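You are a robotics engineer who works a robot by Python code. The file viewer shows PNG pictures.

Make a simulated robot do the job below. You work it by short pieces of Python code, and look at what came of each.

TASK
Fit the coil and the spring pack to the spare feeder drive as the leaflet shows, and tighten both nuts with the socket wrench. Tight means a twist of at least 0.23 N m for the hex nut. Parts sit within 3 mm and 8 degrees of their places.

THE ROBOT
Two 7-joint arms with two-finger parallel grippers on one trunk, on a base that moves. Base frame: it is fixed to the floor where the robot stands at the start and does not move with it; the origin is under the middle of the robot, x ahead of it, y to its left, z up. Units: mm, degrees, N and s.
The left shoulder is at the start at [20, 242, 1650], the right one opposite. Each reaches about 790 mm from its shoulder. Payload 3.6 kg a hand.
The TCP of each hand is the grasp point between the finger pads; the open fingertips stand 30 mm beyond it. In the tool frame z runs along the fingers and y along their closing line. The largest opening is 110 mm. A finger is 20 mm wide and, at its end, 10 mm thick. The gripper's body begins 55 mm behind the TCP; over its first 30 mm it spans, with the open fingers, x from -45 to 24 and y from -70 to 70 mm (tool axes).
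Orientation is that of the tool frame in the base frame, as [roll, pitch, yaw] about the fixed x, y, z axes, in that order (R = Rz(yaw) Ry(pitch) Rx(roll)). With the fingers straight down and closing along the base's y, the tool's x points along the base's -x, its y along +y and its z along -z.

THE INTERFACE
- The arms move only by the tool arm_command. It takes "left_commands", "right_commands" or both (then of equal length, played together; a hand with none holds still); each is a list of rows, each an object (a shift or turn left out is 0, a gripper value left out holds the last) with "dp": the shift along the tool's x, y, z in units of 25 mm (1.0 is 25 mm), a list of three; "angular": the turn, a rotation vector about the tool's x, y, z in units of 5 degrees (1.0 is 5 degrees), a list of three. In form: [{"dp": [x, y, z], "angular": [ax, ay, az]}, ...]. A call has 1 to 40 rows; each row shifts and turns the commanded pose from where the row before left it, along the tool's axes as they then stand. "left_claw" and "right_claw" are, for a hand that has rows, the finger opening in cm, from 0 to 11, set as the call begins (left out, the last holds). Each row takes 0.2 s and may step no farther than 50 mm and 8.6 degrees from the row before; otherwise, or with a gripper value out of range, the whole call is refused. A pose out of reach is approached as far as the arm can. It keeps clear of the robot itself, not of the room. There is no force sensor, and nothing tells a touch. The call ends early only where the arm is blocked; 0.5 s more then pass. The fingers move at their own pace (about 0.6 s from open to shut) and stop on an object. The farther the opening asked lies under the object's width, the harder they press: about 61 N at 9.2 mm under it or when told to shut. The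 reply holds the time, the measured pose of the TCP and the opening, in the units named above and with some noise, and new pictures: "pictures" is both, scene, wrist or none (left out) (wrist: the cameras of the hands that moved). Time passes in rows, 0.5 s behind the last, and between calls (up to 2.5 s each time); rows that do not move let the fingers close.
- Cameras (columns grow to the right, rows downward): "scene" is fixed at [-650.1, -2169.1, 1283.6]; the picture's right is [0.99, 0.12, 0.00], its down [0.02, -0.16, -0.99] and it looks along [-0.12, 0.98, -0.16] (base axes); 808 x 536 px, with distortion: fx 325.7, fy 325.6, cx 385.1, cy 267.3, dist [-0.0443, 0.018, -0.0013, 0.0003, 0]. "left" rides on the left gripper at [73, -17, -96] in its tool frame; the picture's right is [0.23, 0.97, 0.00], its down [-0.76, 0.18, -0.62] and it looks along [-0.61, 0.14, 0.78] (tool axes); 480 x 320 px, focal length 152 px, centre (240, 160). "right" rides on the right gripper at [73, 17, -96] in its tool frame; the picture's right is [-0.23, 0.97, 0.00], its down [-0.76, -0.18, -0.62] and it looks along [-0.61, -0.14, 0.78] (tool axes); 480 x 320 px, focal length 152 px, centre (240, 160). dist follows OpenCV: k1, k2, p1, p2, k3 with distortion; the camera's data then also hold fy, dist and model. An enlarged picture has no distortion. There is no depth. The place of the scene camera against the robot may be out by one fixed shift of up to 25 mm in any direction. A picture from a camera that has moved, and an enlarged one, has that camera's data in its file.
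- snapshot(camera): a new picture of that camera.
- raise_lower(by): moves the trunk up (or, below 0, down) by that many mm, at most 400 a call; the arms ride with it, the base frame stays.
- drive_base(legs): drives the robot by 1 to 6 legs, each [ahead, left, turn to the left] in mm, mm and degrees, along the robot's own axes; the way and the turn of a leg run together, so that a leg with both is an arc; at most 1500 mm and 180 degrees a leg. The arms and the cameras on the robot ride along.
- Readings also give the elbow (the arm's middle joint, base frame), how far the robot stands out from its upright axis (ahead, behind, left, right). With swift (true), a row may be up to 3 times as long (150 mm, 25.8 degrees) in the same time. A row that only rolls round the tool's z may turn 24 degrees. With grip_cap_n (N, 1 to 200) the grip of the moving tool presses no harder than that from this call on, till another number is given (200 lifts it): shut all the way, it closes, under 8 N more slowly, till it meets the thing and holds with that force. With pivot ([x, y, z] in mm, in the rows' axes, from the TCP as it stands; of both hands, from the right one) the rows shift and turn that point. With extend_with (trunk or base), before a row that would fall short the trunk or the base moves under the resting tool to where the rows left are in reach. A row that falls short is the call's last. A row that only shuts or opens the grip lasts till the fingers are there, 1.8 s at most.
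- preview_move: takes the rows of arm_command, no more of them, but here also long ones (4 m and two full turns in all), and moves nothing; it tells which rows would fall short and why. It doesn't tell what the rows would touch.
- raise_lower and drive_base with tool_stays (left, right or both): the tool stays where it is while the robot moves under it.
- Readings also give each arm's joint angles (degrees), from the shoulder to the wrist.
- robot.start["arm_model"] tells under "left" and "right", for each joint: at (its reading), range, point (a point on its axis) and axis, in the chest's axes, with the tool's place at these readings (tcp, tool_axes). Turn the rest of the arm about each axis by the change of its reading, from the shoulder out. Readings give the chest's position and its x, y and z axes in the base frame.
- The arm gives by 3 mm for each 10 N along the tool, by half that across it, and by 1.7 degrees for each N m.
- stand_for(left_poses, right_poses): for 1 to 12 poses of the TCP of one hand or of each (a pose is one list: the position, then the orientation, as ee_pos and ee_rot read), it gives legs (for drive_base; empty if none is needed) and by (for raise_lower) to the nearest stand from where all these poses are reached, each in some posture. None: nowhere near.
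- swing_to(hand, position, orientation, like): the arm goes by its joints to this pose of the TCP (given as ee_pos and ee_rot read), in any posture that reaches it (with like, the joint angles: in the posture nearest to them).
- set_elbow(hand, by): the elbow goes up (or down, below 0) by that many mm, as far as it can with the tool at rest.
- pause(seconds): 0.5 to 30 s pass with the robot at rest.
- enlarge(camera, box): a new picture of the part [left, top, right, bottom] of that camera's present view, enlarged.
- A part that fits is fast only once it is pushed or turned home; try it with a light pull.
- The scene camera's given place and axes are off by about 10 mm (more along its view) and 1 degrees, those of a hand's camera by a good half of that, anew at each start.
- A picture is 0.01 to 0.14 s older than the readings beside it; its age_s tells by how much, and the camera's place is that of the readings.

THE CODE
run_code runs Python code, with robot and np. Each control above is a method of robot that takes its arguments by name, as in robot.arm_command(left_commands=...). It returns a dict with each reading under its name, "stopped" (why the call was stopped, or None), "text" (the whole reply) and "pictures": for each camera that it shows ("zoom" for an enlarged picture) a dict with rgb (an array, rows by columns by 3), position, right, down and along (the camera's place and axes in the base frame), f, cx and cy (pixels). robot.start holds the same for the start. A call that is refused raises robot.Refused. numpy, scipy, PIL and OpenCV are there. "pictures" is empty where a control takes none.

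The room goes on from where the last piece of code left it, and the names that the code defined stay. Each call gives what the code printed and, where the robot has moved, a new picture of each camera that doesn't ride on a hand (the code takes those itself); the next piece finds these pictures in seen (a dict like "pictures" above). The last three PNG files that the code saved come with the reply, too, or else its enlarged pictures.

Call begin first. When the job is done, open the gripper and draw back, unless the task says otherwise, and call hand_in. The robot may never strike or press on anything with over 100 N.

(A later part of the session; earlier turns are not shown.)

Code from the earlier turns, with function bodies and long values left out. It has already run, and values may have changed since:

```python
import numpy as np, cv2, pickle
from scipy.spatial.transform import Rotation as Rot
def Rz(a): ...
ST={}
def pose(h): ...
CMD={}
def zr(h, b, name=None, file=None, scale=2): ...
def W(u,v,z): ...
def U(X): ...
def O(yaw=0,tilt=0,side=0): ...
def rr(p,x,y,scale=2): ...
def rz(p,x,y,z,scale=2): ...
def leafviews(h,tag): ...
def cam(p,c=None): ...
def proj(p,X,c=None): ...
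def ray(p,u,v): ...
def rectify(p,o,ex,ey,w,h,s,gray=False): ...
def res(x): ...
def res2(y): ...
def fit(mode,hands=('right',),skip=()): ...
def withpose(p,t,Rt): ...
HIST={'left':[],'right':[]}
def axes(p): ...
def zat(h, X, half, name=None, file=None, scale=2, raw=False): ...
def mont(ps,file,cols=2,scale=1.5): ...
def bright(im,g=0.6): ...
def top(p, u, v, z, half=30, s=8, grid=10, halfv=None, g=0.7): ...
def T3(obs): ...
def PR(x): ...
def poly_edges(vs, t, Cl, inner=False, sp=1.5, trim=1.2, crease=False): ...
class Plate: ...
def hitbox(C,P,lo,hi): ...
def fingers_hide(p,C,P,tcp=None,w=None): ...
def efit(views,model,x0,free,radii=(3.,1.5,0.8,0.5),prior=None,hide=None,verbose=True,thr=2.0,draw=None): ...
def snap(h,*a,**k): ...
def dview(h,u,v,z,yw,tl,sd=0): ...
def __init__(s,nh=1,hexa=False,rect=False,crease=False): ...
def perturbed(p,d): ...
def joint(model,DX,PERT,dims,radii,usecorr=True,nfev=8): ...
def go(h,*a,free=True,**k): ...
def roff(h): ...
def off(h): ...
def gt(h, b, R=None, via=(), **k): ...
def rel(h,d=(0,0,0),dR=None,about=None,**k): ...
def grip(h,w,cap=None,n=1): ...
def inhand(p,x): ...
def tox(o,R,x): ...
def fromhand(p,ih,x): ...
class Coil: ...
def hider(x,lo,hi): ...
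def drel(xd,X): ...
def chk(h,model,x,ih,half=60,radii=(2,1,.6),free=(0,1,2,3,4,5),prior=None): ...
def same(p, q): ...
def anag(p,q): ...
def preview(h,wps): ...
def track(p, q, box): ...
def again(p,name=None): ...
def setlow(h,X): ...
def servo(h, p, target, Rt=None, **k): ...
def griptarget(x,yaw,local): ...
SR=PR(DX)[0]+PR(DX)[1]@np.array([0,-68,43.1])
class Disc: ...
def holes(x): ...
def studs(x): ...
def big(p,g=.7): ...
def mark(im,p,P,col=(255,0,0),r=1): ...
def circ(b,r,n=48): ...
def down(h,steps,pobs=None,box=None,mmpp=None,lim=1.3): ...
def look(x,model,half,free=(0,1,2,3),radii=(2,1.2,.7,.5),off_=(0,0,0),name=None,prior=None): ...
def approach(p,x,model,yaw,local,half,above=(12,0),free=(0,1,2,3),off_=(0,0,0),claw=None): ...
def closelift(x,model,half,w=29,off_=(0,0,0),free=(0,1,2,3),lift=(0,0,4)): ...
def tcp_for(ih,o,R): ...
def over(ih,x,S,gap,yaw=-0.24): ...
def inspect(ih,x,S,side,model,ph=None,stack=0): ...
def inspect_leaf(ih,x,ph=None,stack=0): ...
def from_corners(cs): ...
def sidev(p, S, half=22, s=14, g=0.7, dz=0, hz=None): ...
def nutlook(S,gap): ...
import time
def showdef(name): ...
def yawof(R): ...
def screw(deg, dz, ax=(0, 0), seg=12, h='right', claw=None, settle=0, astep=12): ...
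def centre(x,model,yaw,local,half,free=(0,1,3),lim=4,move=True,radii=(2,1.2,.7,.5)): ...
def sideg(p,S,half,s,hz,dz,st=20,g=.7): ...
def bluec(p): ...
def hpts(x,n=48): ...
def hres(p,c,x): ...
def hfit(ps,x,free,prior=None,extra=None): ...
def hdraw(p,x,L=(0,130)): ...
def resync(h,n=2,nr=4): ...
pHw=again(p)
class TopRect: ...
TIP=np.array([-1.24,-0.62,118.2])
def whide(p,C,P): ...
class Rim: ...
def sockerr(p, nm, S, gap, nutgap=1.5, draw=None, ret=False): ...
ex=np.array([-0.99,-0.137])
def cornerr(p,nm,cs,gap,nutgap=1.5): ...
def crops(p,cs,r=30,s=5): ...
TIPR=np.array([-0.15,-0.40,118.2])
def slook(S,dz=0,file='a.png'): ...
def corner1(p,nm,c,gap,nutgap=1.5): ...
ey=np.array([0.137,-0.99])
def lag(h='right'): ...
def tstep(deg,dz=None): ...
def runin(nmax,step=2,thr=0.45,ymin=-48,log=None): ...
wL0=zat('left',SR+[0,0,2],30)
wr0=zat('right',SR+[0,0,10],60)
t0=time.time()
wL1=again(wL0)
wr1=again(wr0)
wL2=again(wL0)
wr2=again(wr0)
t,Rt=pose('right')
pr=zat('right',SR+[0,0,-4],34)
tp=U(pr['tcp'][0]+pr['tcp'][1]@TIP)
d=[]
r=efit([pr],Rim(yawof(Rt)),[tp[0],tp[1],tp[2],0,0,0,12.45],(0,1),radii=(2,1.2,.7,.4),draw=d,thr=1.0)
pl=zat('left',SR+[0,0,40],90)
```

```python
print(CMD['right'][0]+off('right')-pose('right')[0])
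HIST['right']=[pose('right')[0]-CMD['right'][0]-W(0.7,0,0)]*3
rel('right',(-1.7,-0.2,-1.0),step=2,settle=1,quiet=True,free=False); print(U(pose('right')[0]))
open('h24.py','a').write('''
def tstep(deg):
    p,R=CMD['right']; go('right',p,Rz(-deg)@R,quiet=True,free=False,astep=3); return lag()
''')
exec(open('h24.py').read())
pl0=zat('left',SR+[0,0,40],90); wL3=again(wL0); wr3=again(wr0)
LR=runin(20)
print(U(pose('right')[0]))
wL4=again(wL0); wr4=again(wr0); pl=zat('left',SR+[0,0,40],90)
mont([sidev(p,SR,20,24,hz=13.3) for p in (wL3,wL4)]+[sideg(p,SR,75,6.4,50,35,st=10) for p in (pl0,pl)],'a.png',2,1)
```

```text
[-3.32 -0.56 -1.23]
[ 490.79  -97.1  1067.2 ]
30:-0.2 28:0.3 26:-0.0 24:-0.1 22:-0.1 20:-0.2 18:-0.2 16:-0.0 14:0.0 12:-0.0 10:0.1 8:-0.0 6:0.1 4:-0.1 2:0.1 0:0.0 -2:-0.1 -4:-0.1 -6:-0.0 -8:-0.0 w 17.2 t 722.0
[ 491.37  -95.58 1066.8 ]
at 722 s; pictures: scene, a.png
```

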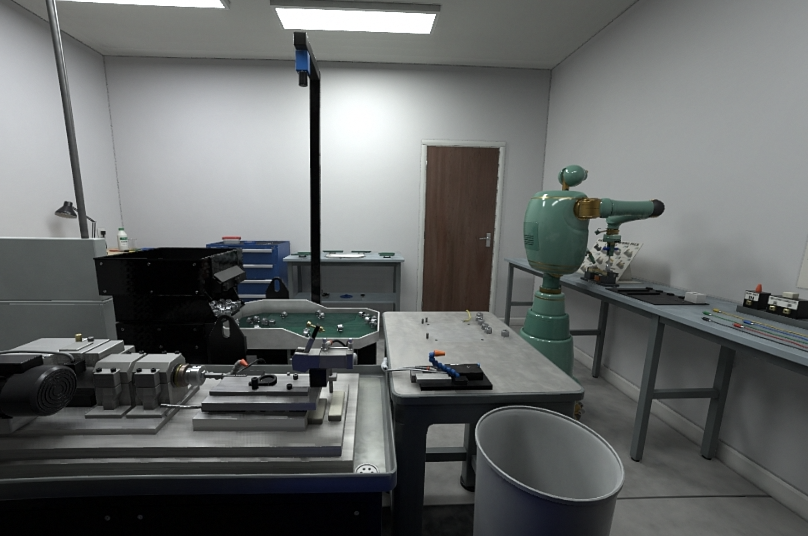

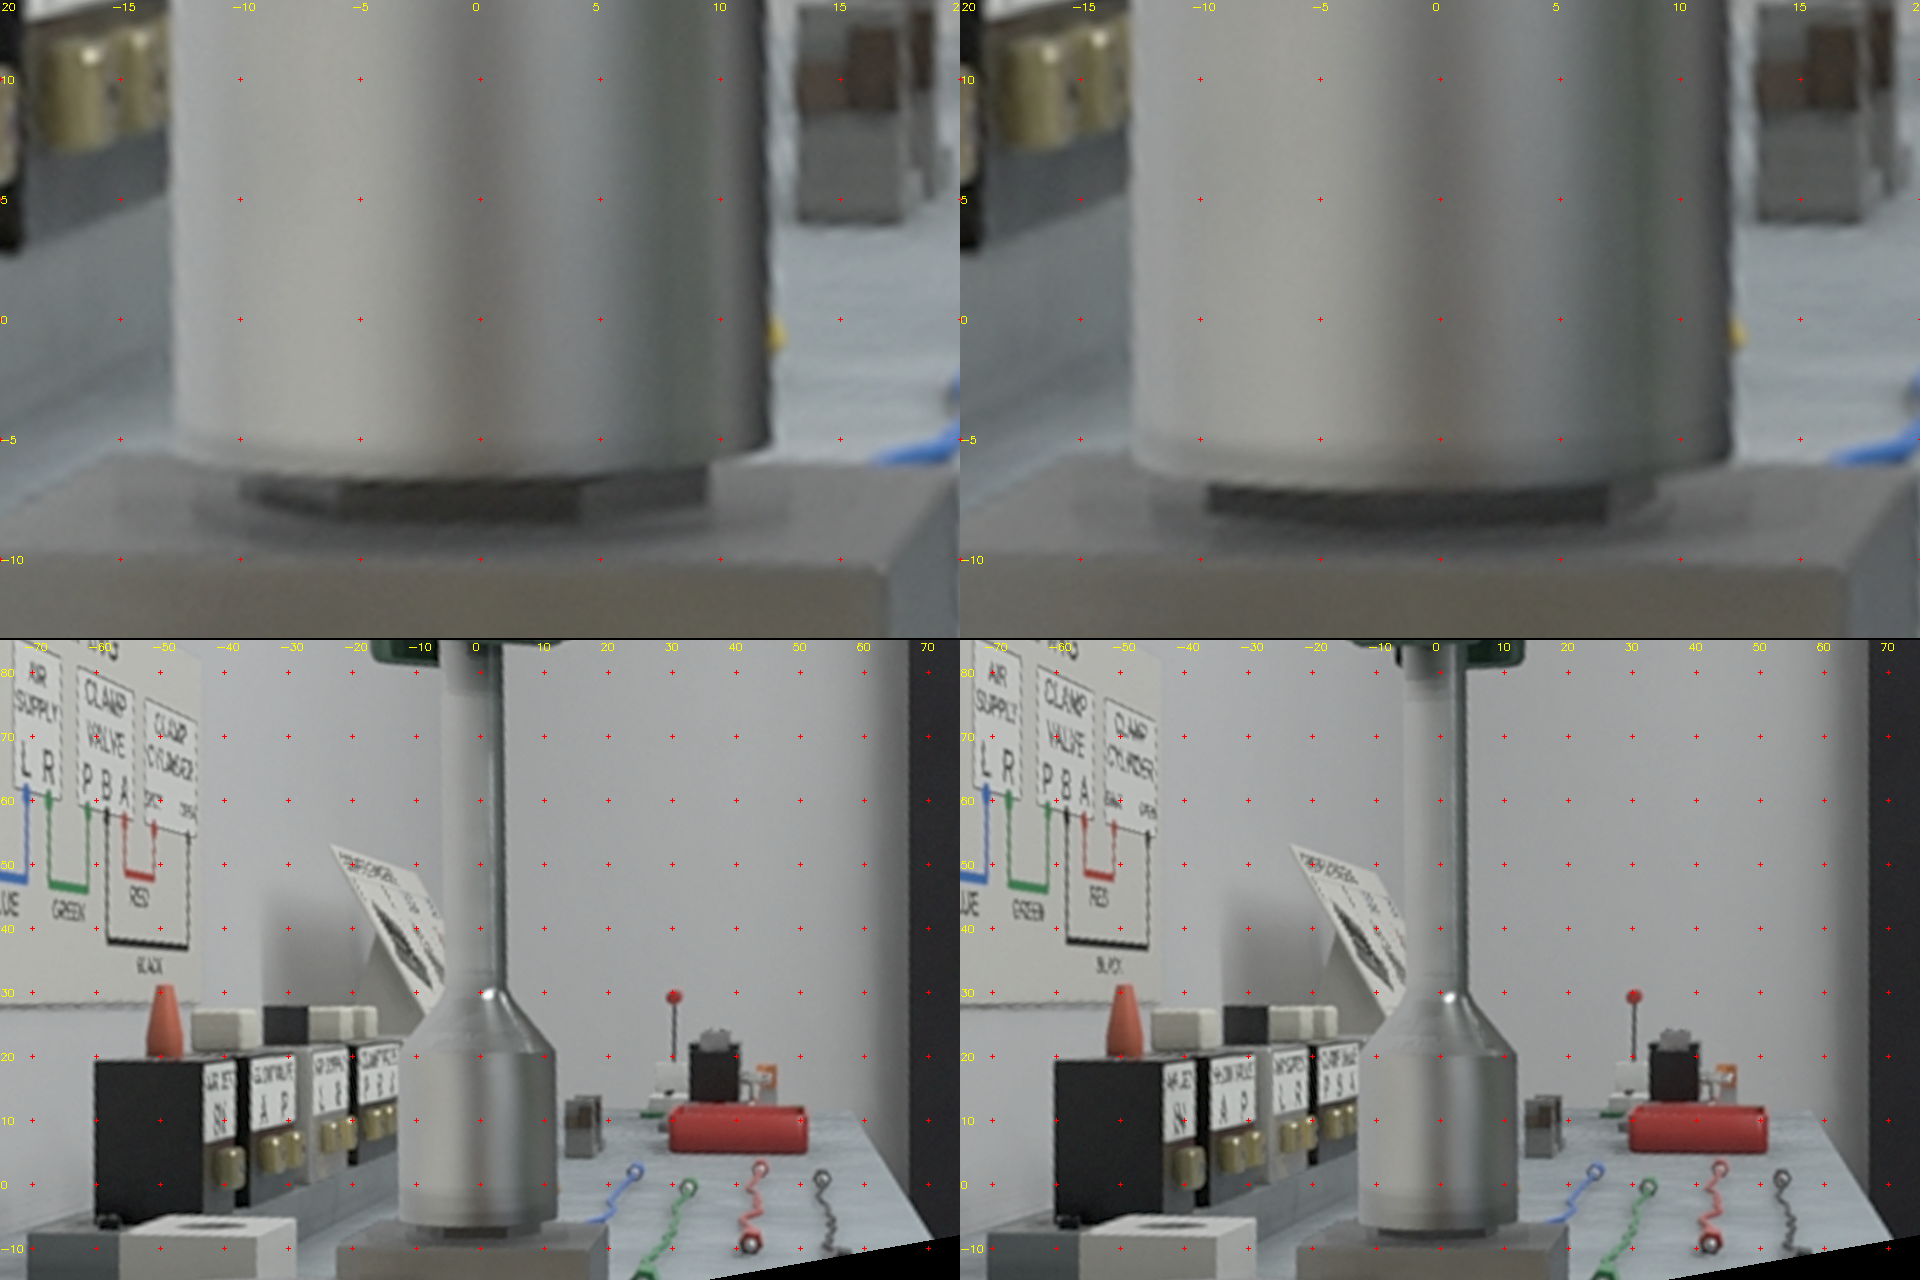

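```python
LR=runin(20)
print(U(pose('right')[0]),ST['right_joint angles'])
wL5=again(wL0); wr5=again(wr0)
mont([sidev(p,SR,20,24,hz=13.3) for p in (wL4,wL5)]+[big(wr4,.6),big(wr5,.6)],'a.png',2,1)
```

```text
-10:-0.1 -12:-0.1 -14:-0.1 -16:-0.1 -18:-0.1 -20:-0.0 -22:0.1 -24:-0.0 -26:0.1 -28:0.1 -30:-0.0 -32:0.1 -34:0.1 -36:0.1 -38:0.1 -40:0.1 -42:0.1 -44:0.2 -46:0.2 -48:0.2 w 17.2 t 732.7
[ 489.02  -96.79 1067.6 ] [99.5, 14.6, -108.5, 110.0, 114.8, -85.2, 166.8]
at 733 s; pictures: scene, a.png
```

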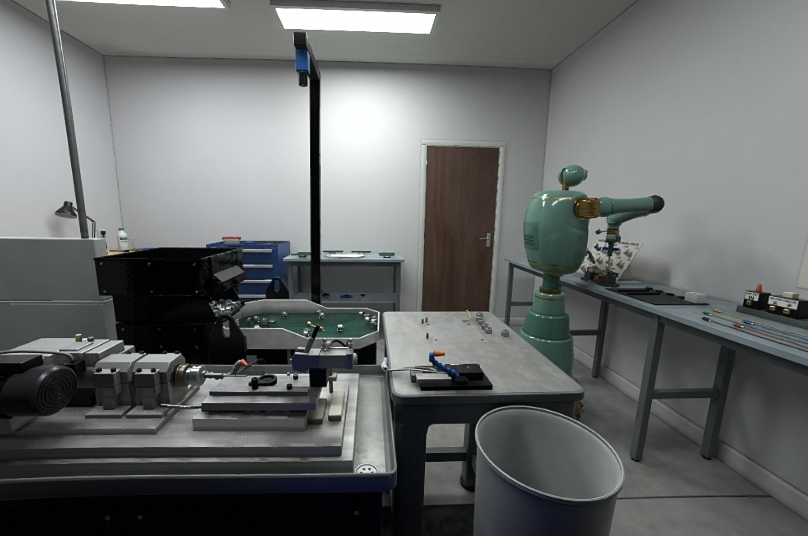

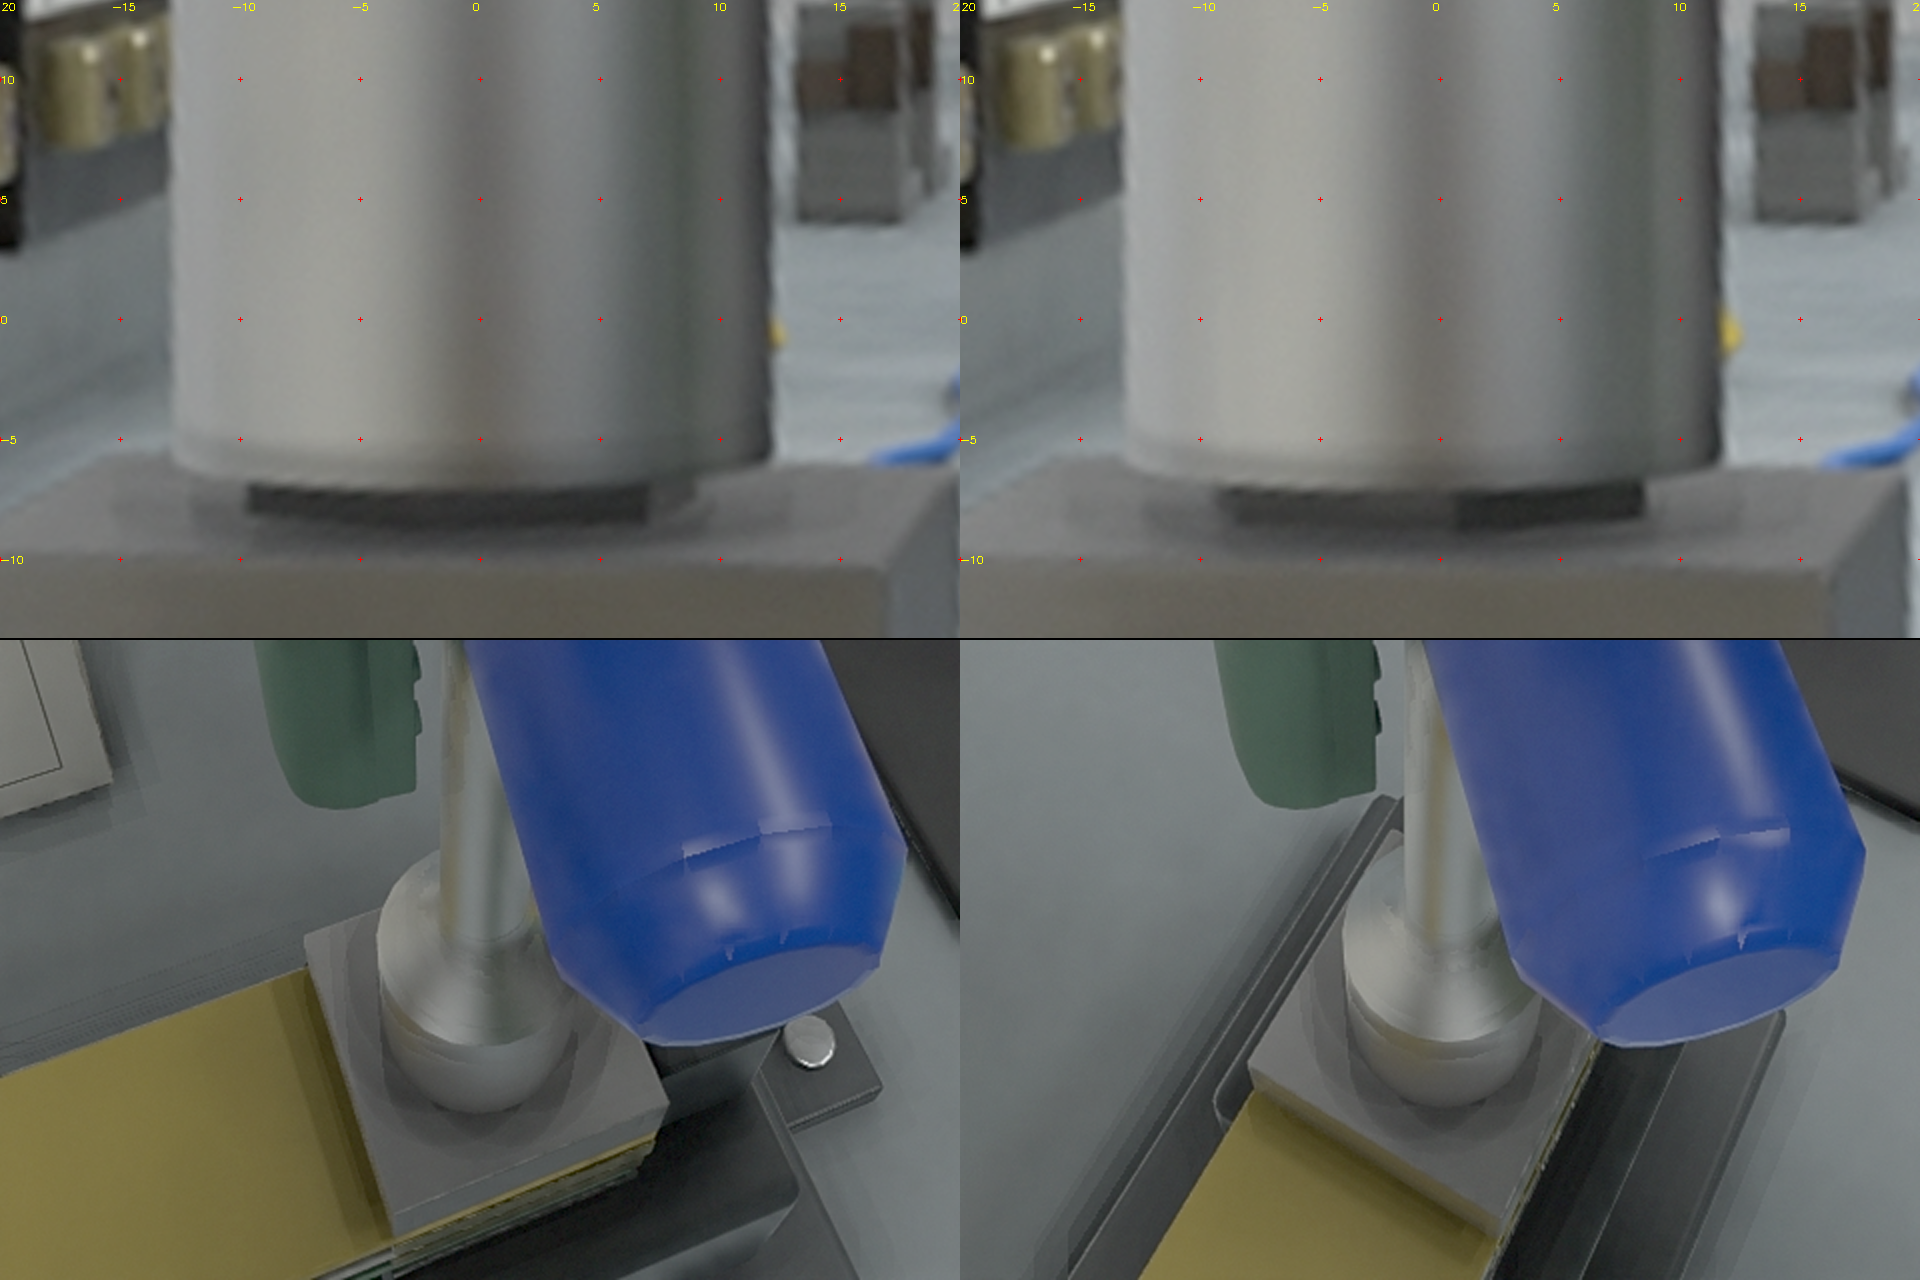

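```python
open('h24.py','a').write('''
def retip(S,draw=None):
    global TIP,TIPR
    pr=zat('right',S+[0,0,-4],34); t,Rt=pr['tcp']; best=None
    for dx in(-1.5,0,1.5):
      for dy in(-1.5,0,1.5):
        tp=U(t+Rt@(TIPR+[dx,dy,0])); r=efit([pr],Rim(yawof(Rt)),[tp[0],tp[1],tp[2],0,0,0,12.45],(0,1),radii=(1.2,.7,.4),thr=1.0,verbose=False)
        sc=(LASTOBS[0][2]*LASTOBS[0][6]).sum()
        if best is None or sc>best[0]: best=(sc,r)
    r=efit([pr],Rim(yawof(Rt)),best[1],(0,1),radii=(.4,),thr=1.0,draw=draw,verbose=False)
    rim=Rt.T@(W(*r[:3])-t); print('rim',rim.round(2),'score %.0f'%best[0])
    TIP=rim+[-0.65,-0.09,0]; TIPR=rim+[0.44,0.13,0]; return pr
''')
exec(open('h24.py').read())
screw(2,0,ax=(0,0))
rel('right',(0,0,9.5),step=2.5,settle=1,quiet=True,free=False)
d=[]; retip(SR,d)
screw(240,0,ax=TIP[:2],seg=16,astep=8,settle=1)
retip(SR,d)
pl,pr=slook(SR); mont(d,'b.png',2,1)
```

```text
yaw -46.4 rot err [ 0.12  0.16 -0.4 ] pos [ 489.6  -96.6 1067.7] poserr [-0.2  0.2  1.8] w 17.2 q7 165.3 t 733.1
rim [  0.13  -0.28 118.2 ] score 50
yaw -166.2 rot err [-0.08  0.18 -0.2 ] pos [ 491.8  -97.9 1076.4] poserr [ 1.3 -0.3  1. ] w 17.2 q7 -58.0 t 740.6
rim [  0.14  -0.26 118.19] score 41
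at 741 s; pictures: scene, a.png, b.png
```

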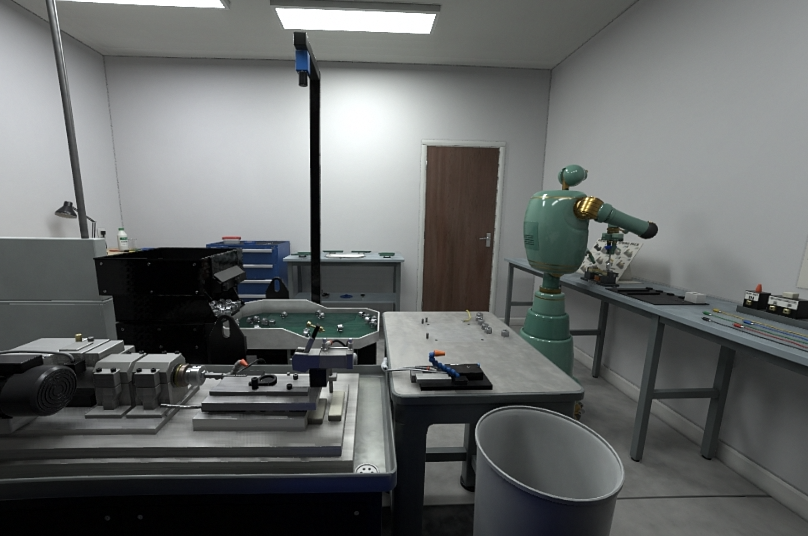

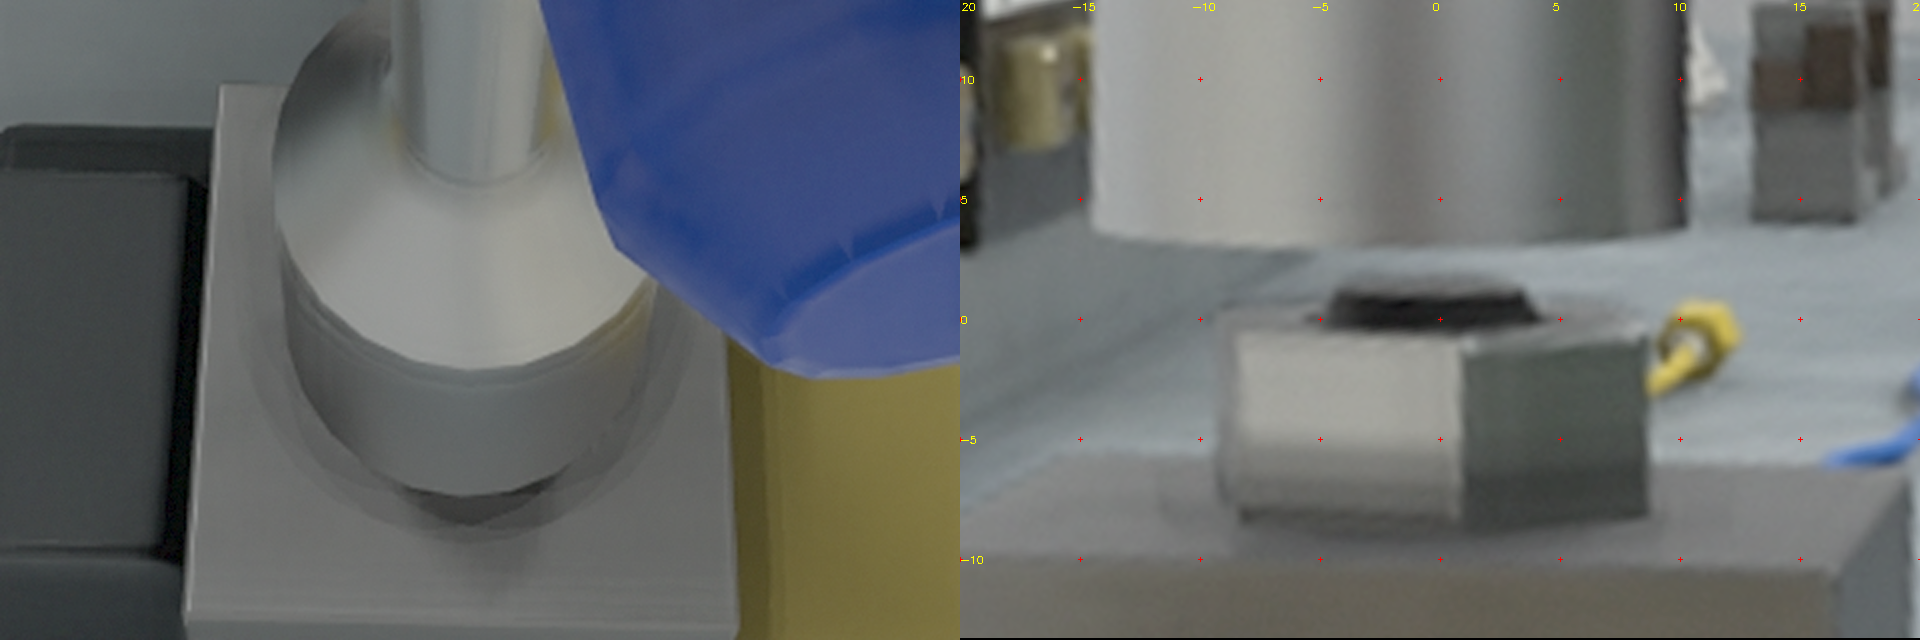

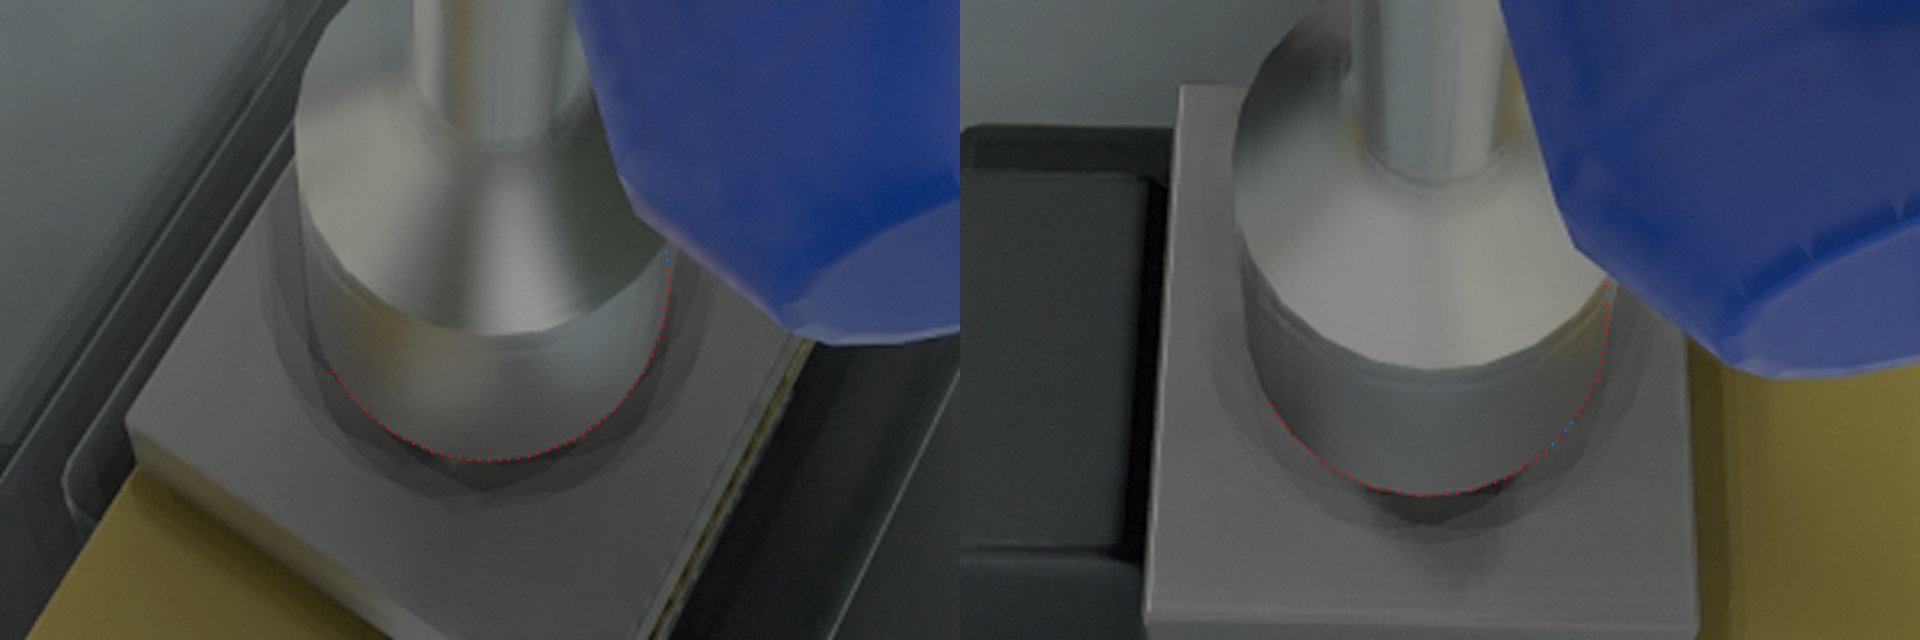

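```python
e=cornerr(pr,'R',[(219,85),(738,624)],3.75,nutgap=0); print(e@ex)
e_=corner1(pr,'R',(186,617),3.75,nutgap=0); print(e_@ex)
e2=ex*(-1.75)+ey*((e+e_)/2@ey); print(e2)
rel('right',(-e2[0],-e2[1],-2.6),dR=Rz(0.7),step=2,settle=1,quiet=True,free=False)
pl,pr=slook(SR)
```

```text
diag 52.82 dir 45.2 clamp [489.19 -97.06 945.55] tip-nut [ 1.83 -0.47]
-1.7435118921125121
corner [ 508.   -115.84  945.55] tip-nut [ 1.6  -0.41]
-1.528031875200823
[ 1.82 -0.42]
at 741 s; pictures: scene, a.png
```

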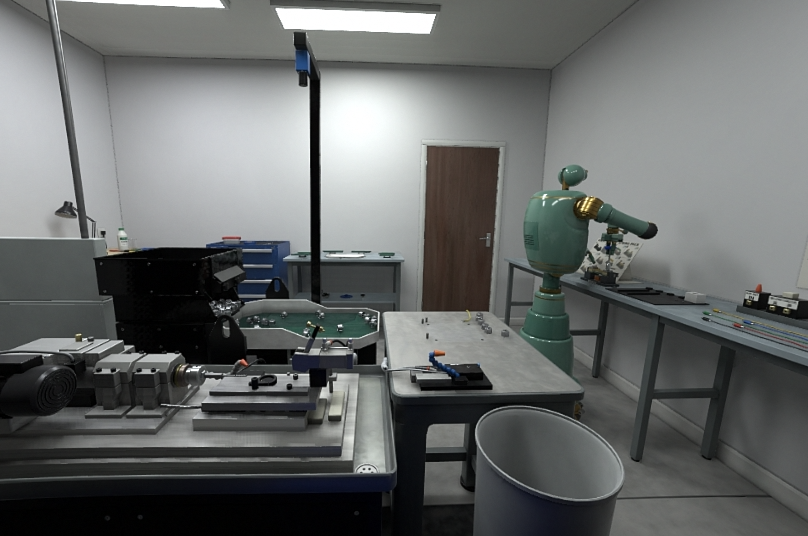

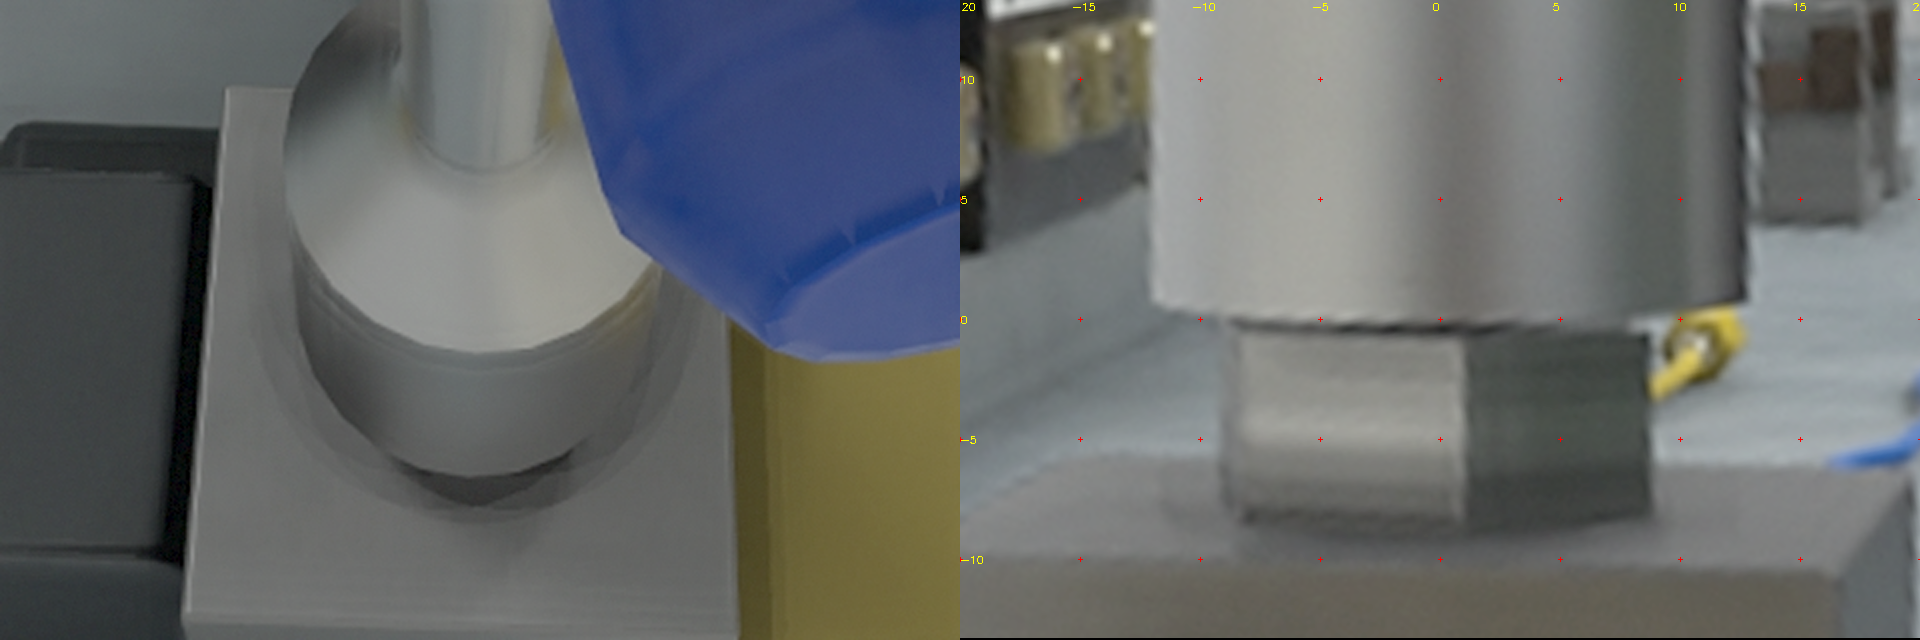

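```python
e=cornerr(pr,'R',[(227,88),(738,630)],0.8,nutgap=0); print(e@ex)
e2=ex*0.5+ey*(e@ey); print(e2)
rel('right',(-e2[0],-e2[1],-0.3),step=2,settle=1,quiet=True,free=False)
down('right',[1,1,1])
pl,pr=slook(SR)
```

```text
diag 52.49 dir 45.5 clamp [489.85 -97.18 945.95] tip-nut [-0.58 -0.07]
0.5792031398500447
[-0.5  -0.06]
cmd 1.0 read z 1071.4 (lag -0.1) moved 1.86 rot [179.9, 0.2, 24.6]
cmd 2.0 read z 1072.1 (lag 1.6) moved 0.71 rot [180.0, 0.2, 24.6]
cmd 3.0 read z 1072.0 (lag 2.5) moved 0.22 rot [180.0, 0.2, 24.6]
not following
at 743 s; pictures: scene, a.png
```

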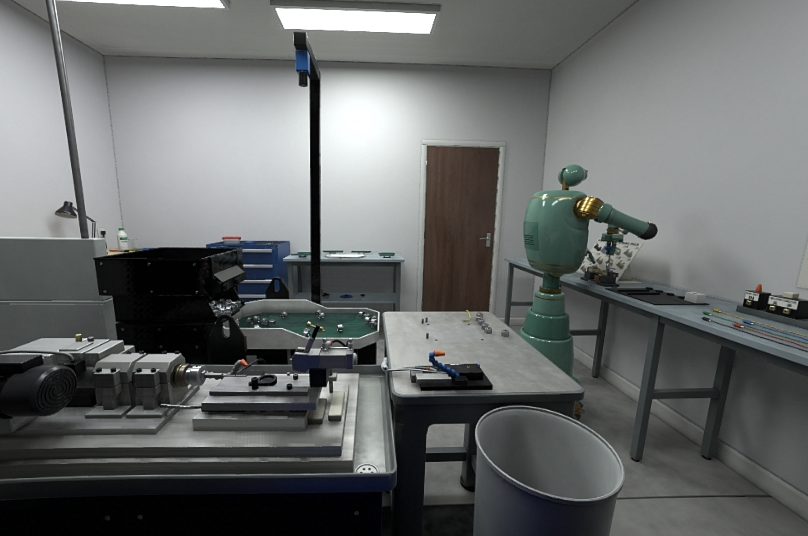

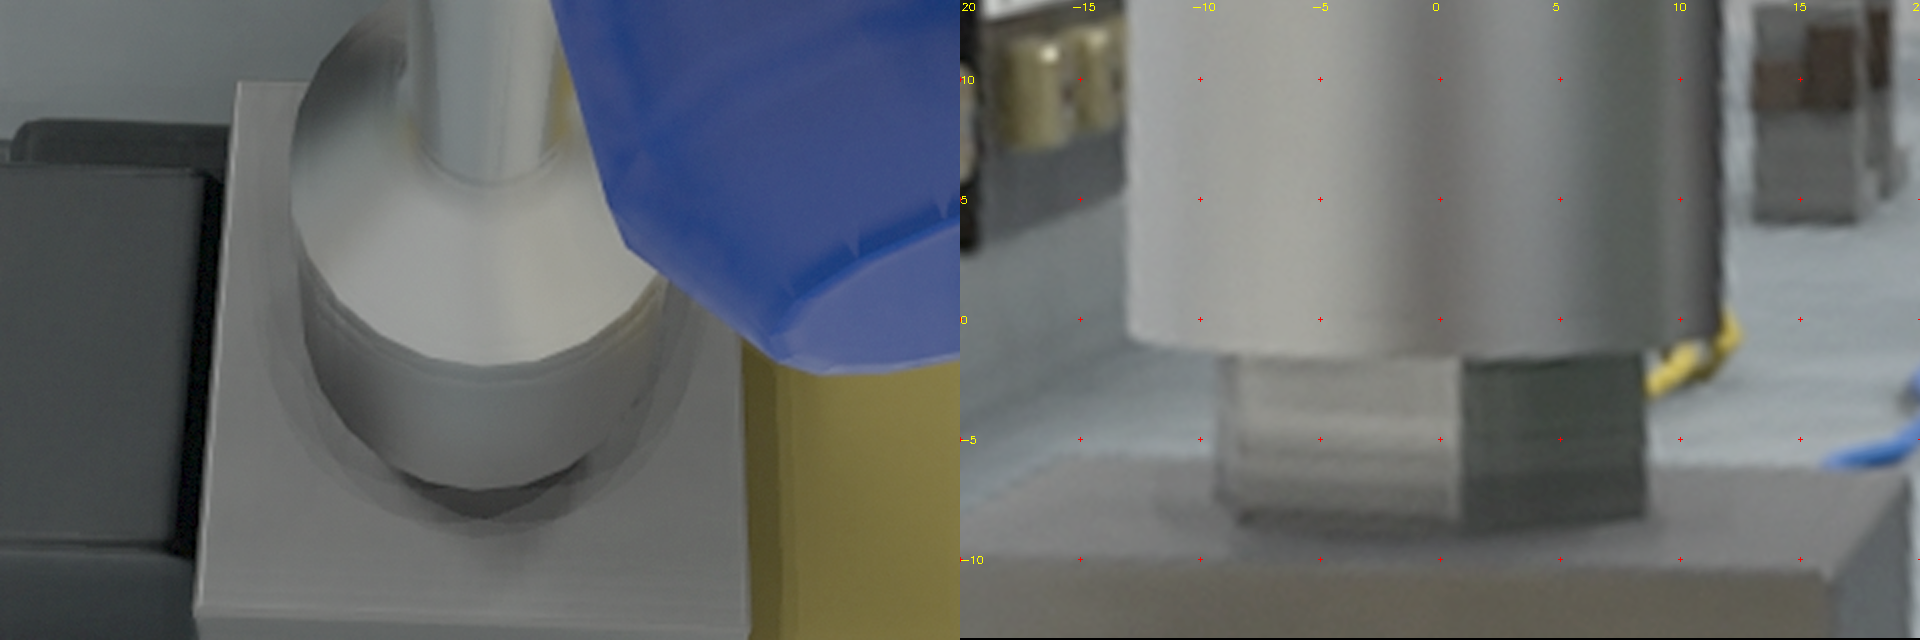

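```python
rel('right',(-0.4,0,0),dR=Rz(-1.2),settle=1,quiet=True,free=False); print(U(pose('right')[0]),lag())
a=zat('left',SR+[0,0,2],30)
rel('right',(0,0,0),dR=Rz(2.4),settle=1,quiet=True,free=False); print(U(pose('right')[0]),lag())
b=zat('left',SR+[0,0,2],30)
rel('right',(0,0,0),dR=Rz(-1.2),settle=1,quiet=True,free=False); print(U(pose('right')[0]),lag())
pl,pr=slook(SR); mont([sidev(p,SR,20,24,hz=13.3) for p in (a,b)],'b.png',2,1)
```

```text
[ 490.46  -97.85 1070.3 ] 0.09982534015089033
[ 490.18  -97.7  1070.4 ] -0.40017402522900486
[ 490.43  -97.44 1070.6 ] -0.00017453292524765313
at 745 s; pictures: scene, a.png, b.png
```

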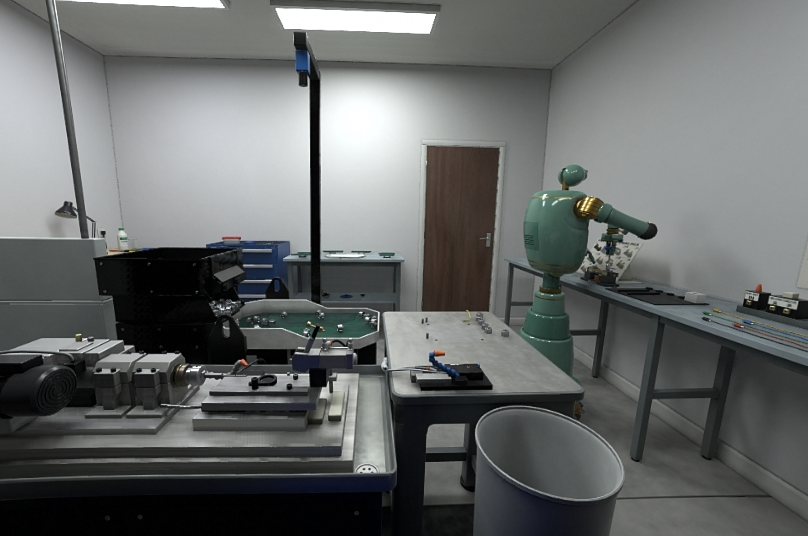

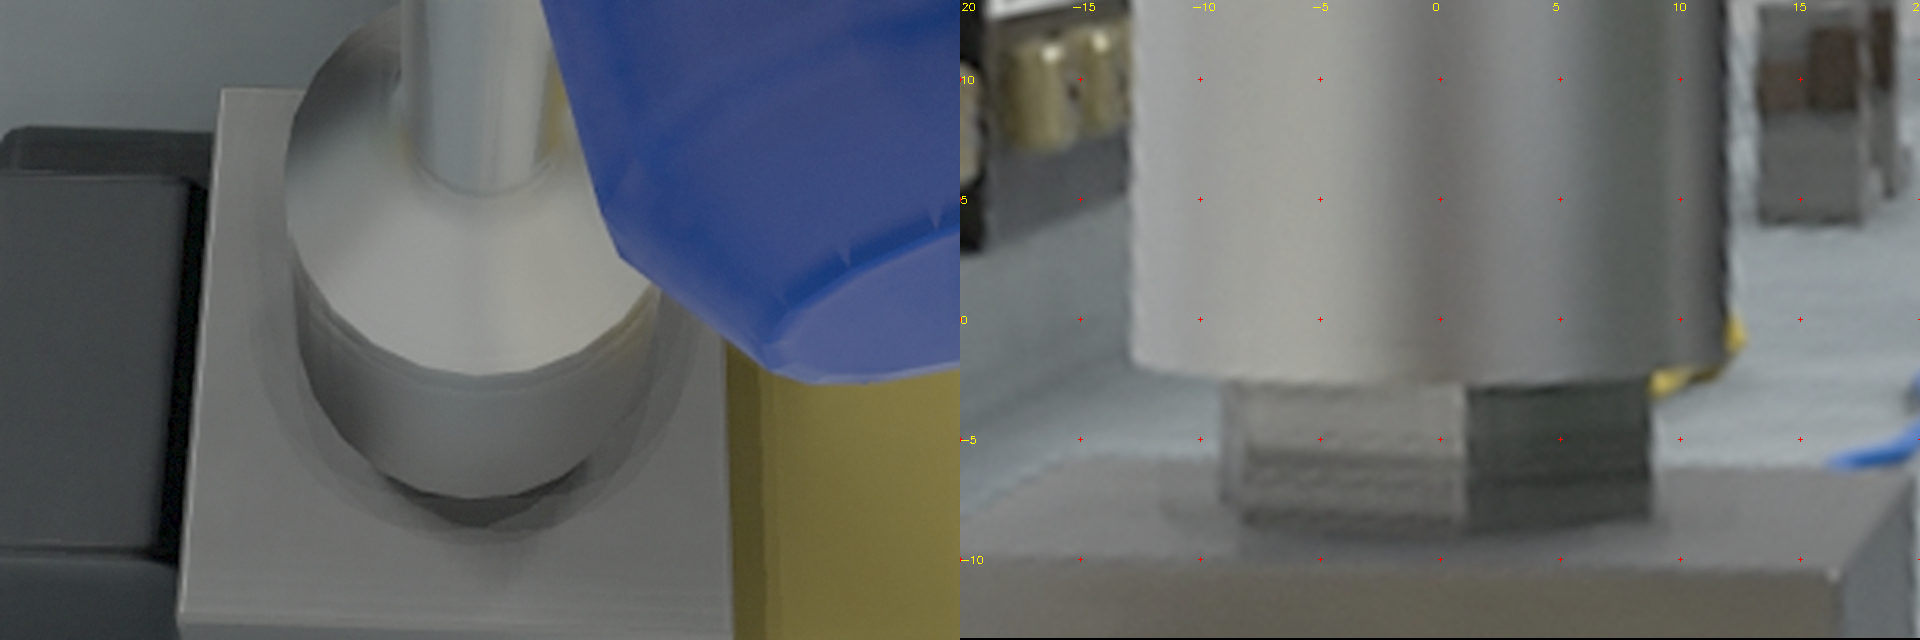

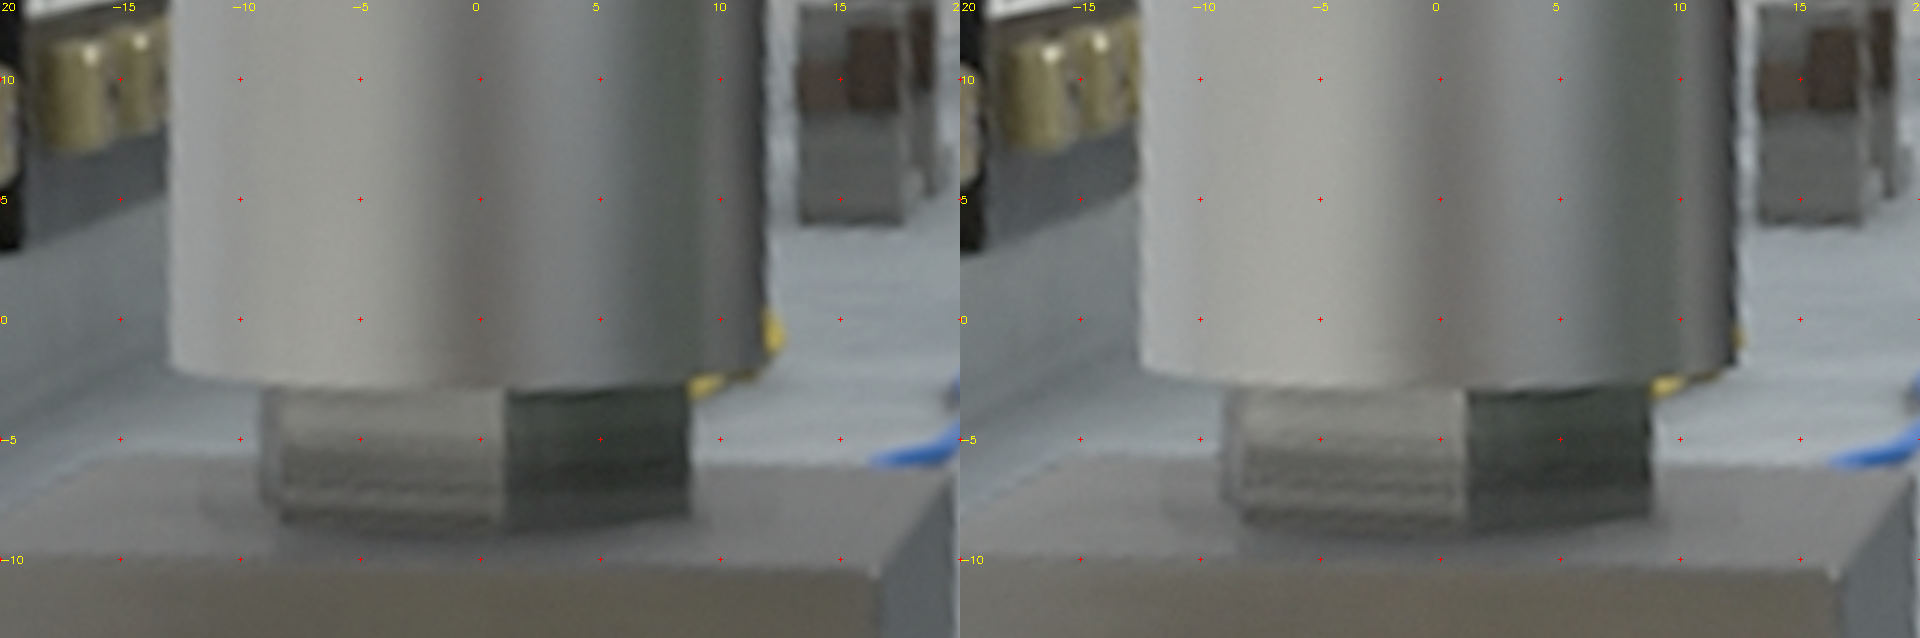

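```python
rel('right',(0,0,-4),step=1.5,settle=1,quiet=True,free=False)
wL0=zat('left',SR+[0,0,2],30); wr0=zat('right',SR+[0,0,10],60); print(lag(),U(pose('right')[0]))
LR=runin(20,thr=0.45)
wL1=again(wL0); wr1=again(wr0); print(U(pose('right')[0]))
mont([sidev(p,SR,20,24,hz=13.3) for p in (wL0,wL1)]+[big(wr0,.6),big(wr1,.6)],'a.png',2,1)
```

```text
-8.726646264704687e-05 [ 488.85  -97.77 1066.6 ]
193:-0.0 191:-0.2 189:-0.1 187:-0.1 185:0.0 183:0.0 181:0.1 179:0.2 177:0.1 175:0.3 173:0.2 171:0.4 169:0.1 167:0.1 165:0.3 163:0.1 161:0.1 159:0.3 157:0.2 155:0.2 w 17.2 t 755.2
[ 489.04  -96.69 1066.8 ]
at 755 s; pictures: scene, a.png
```

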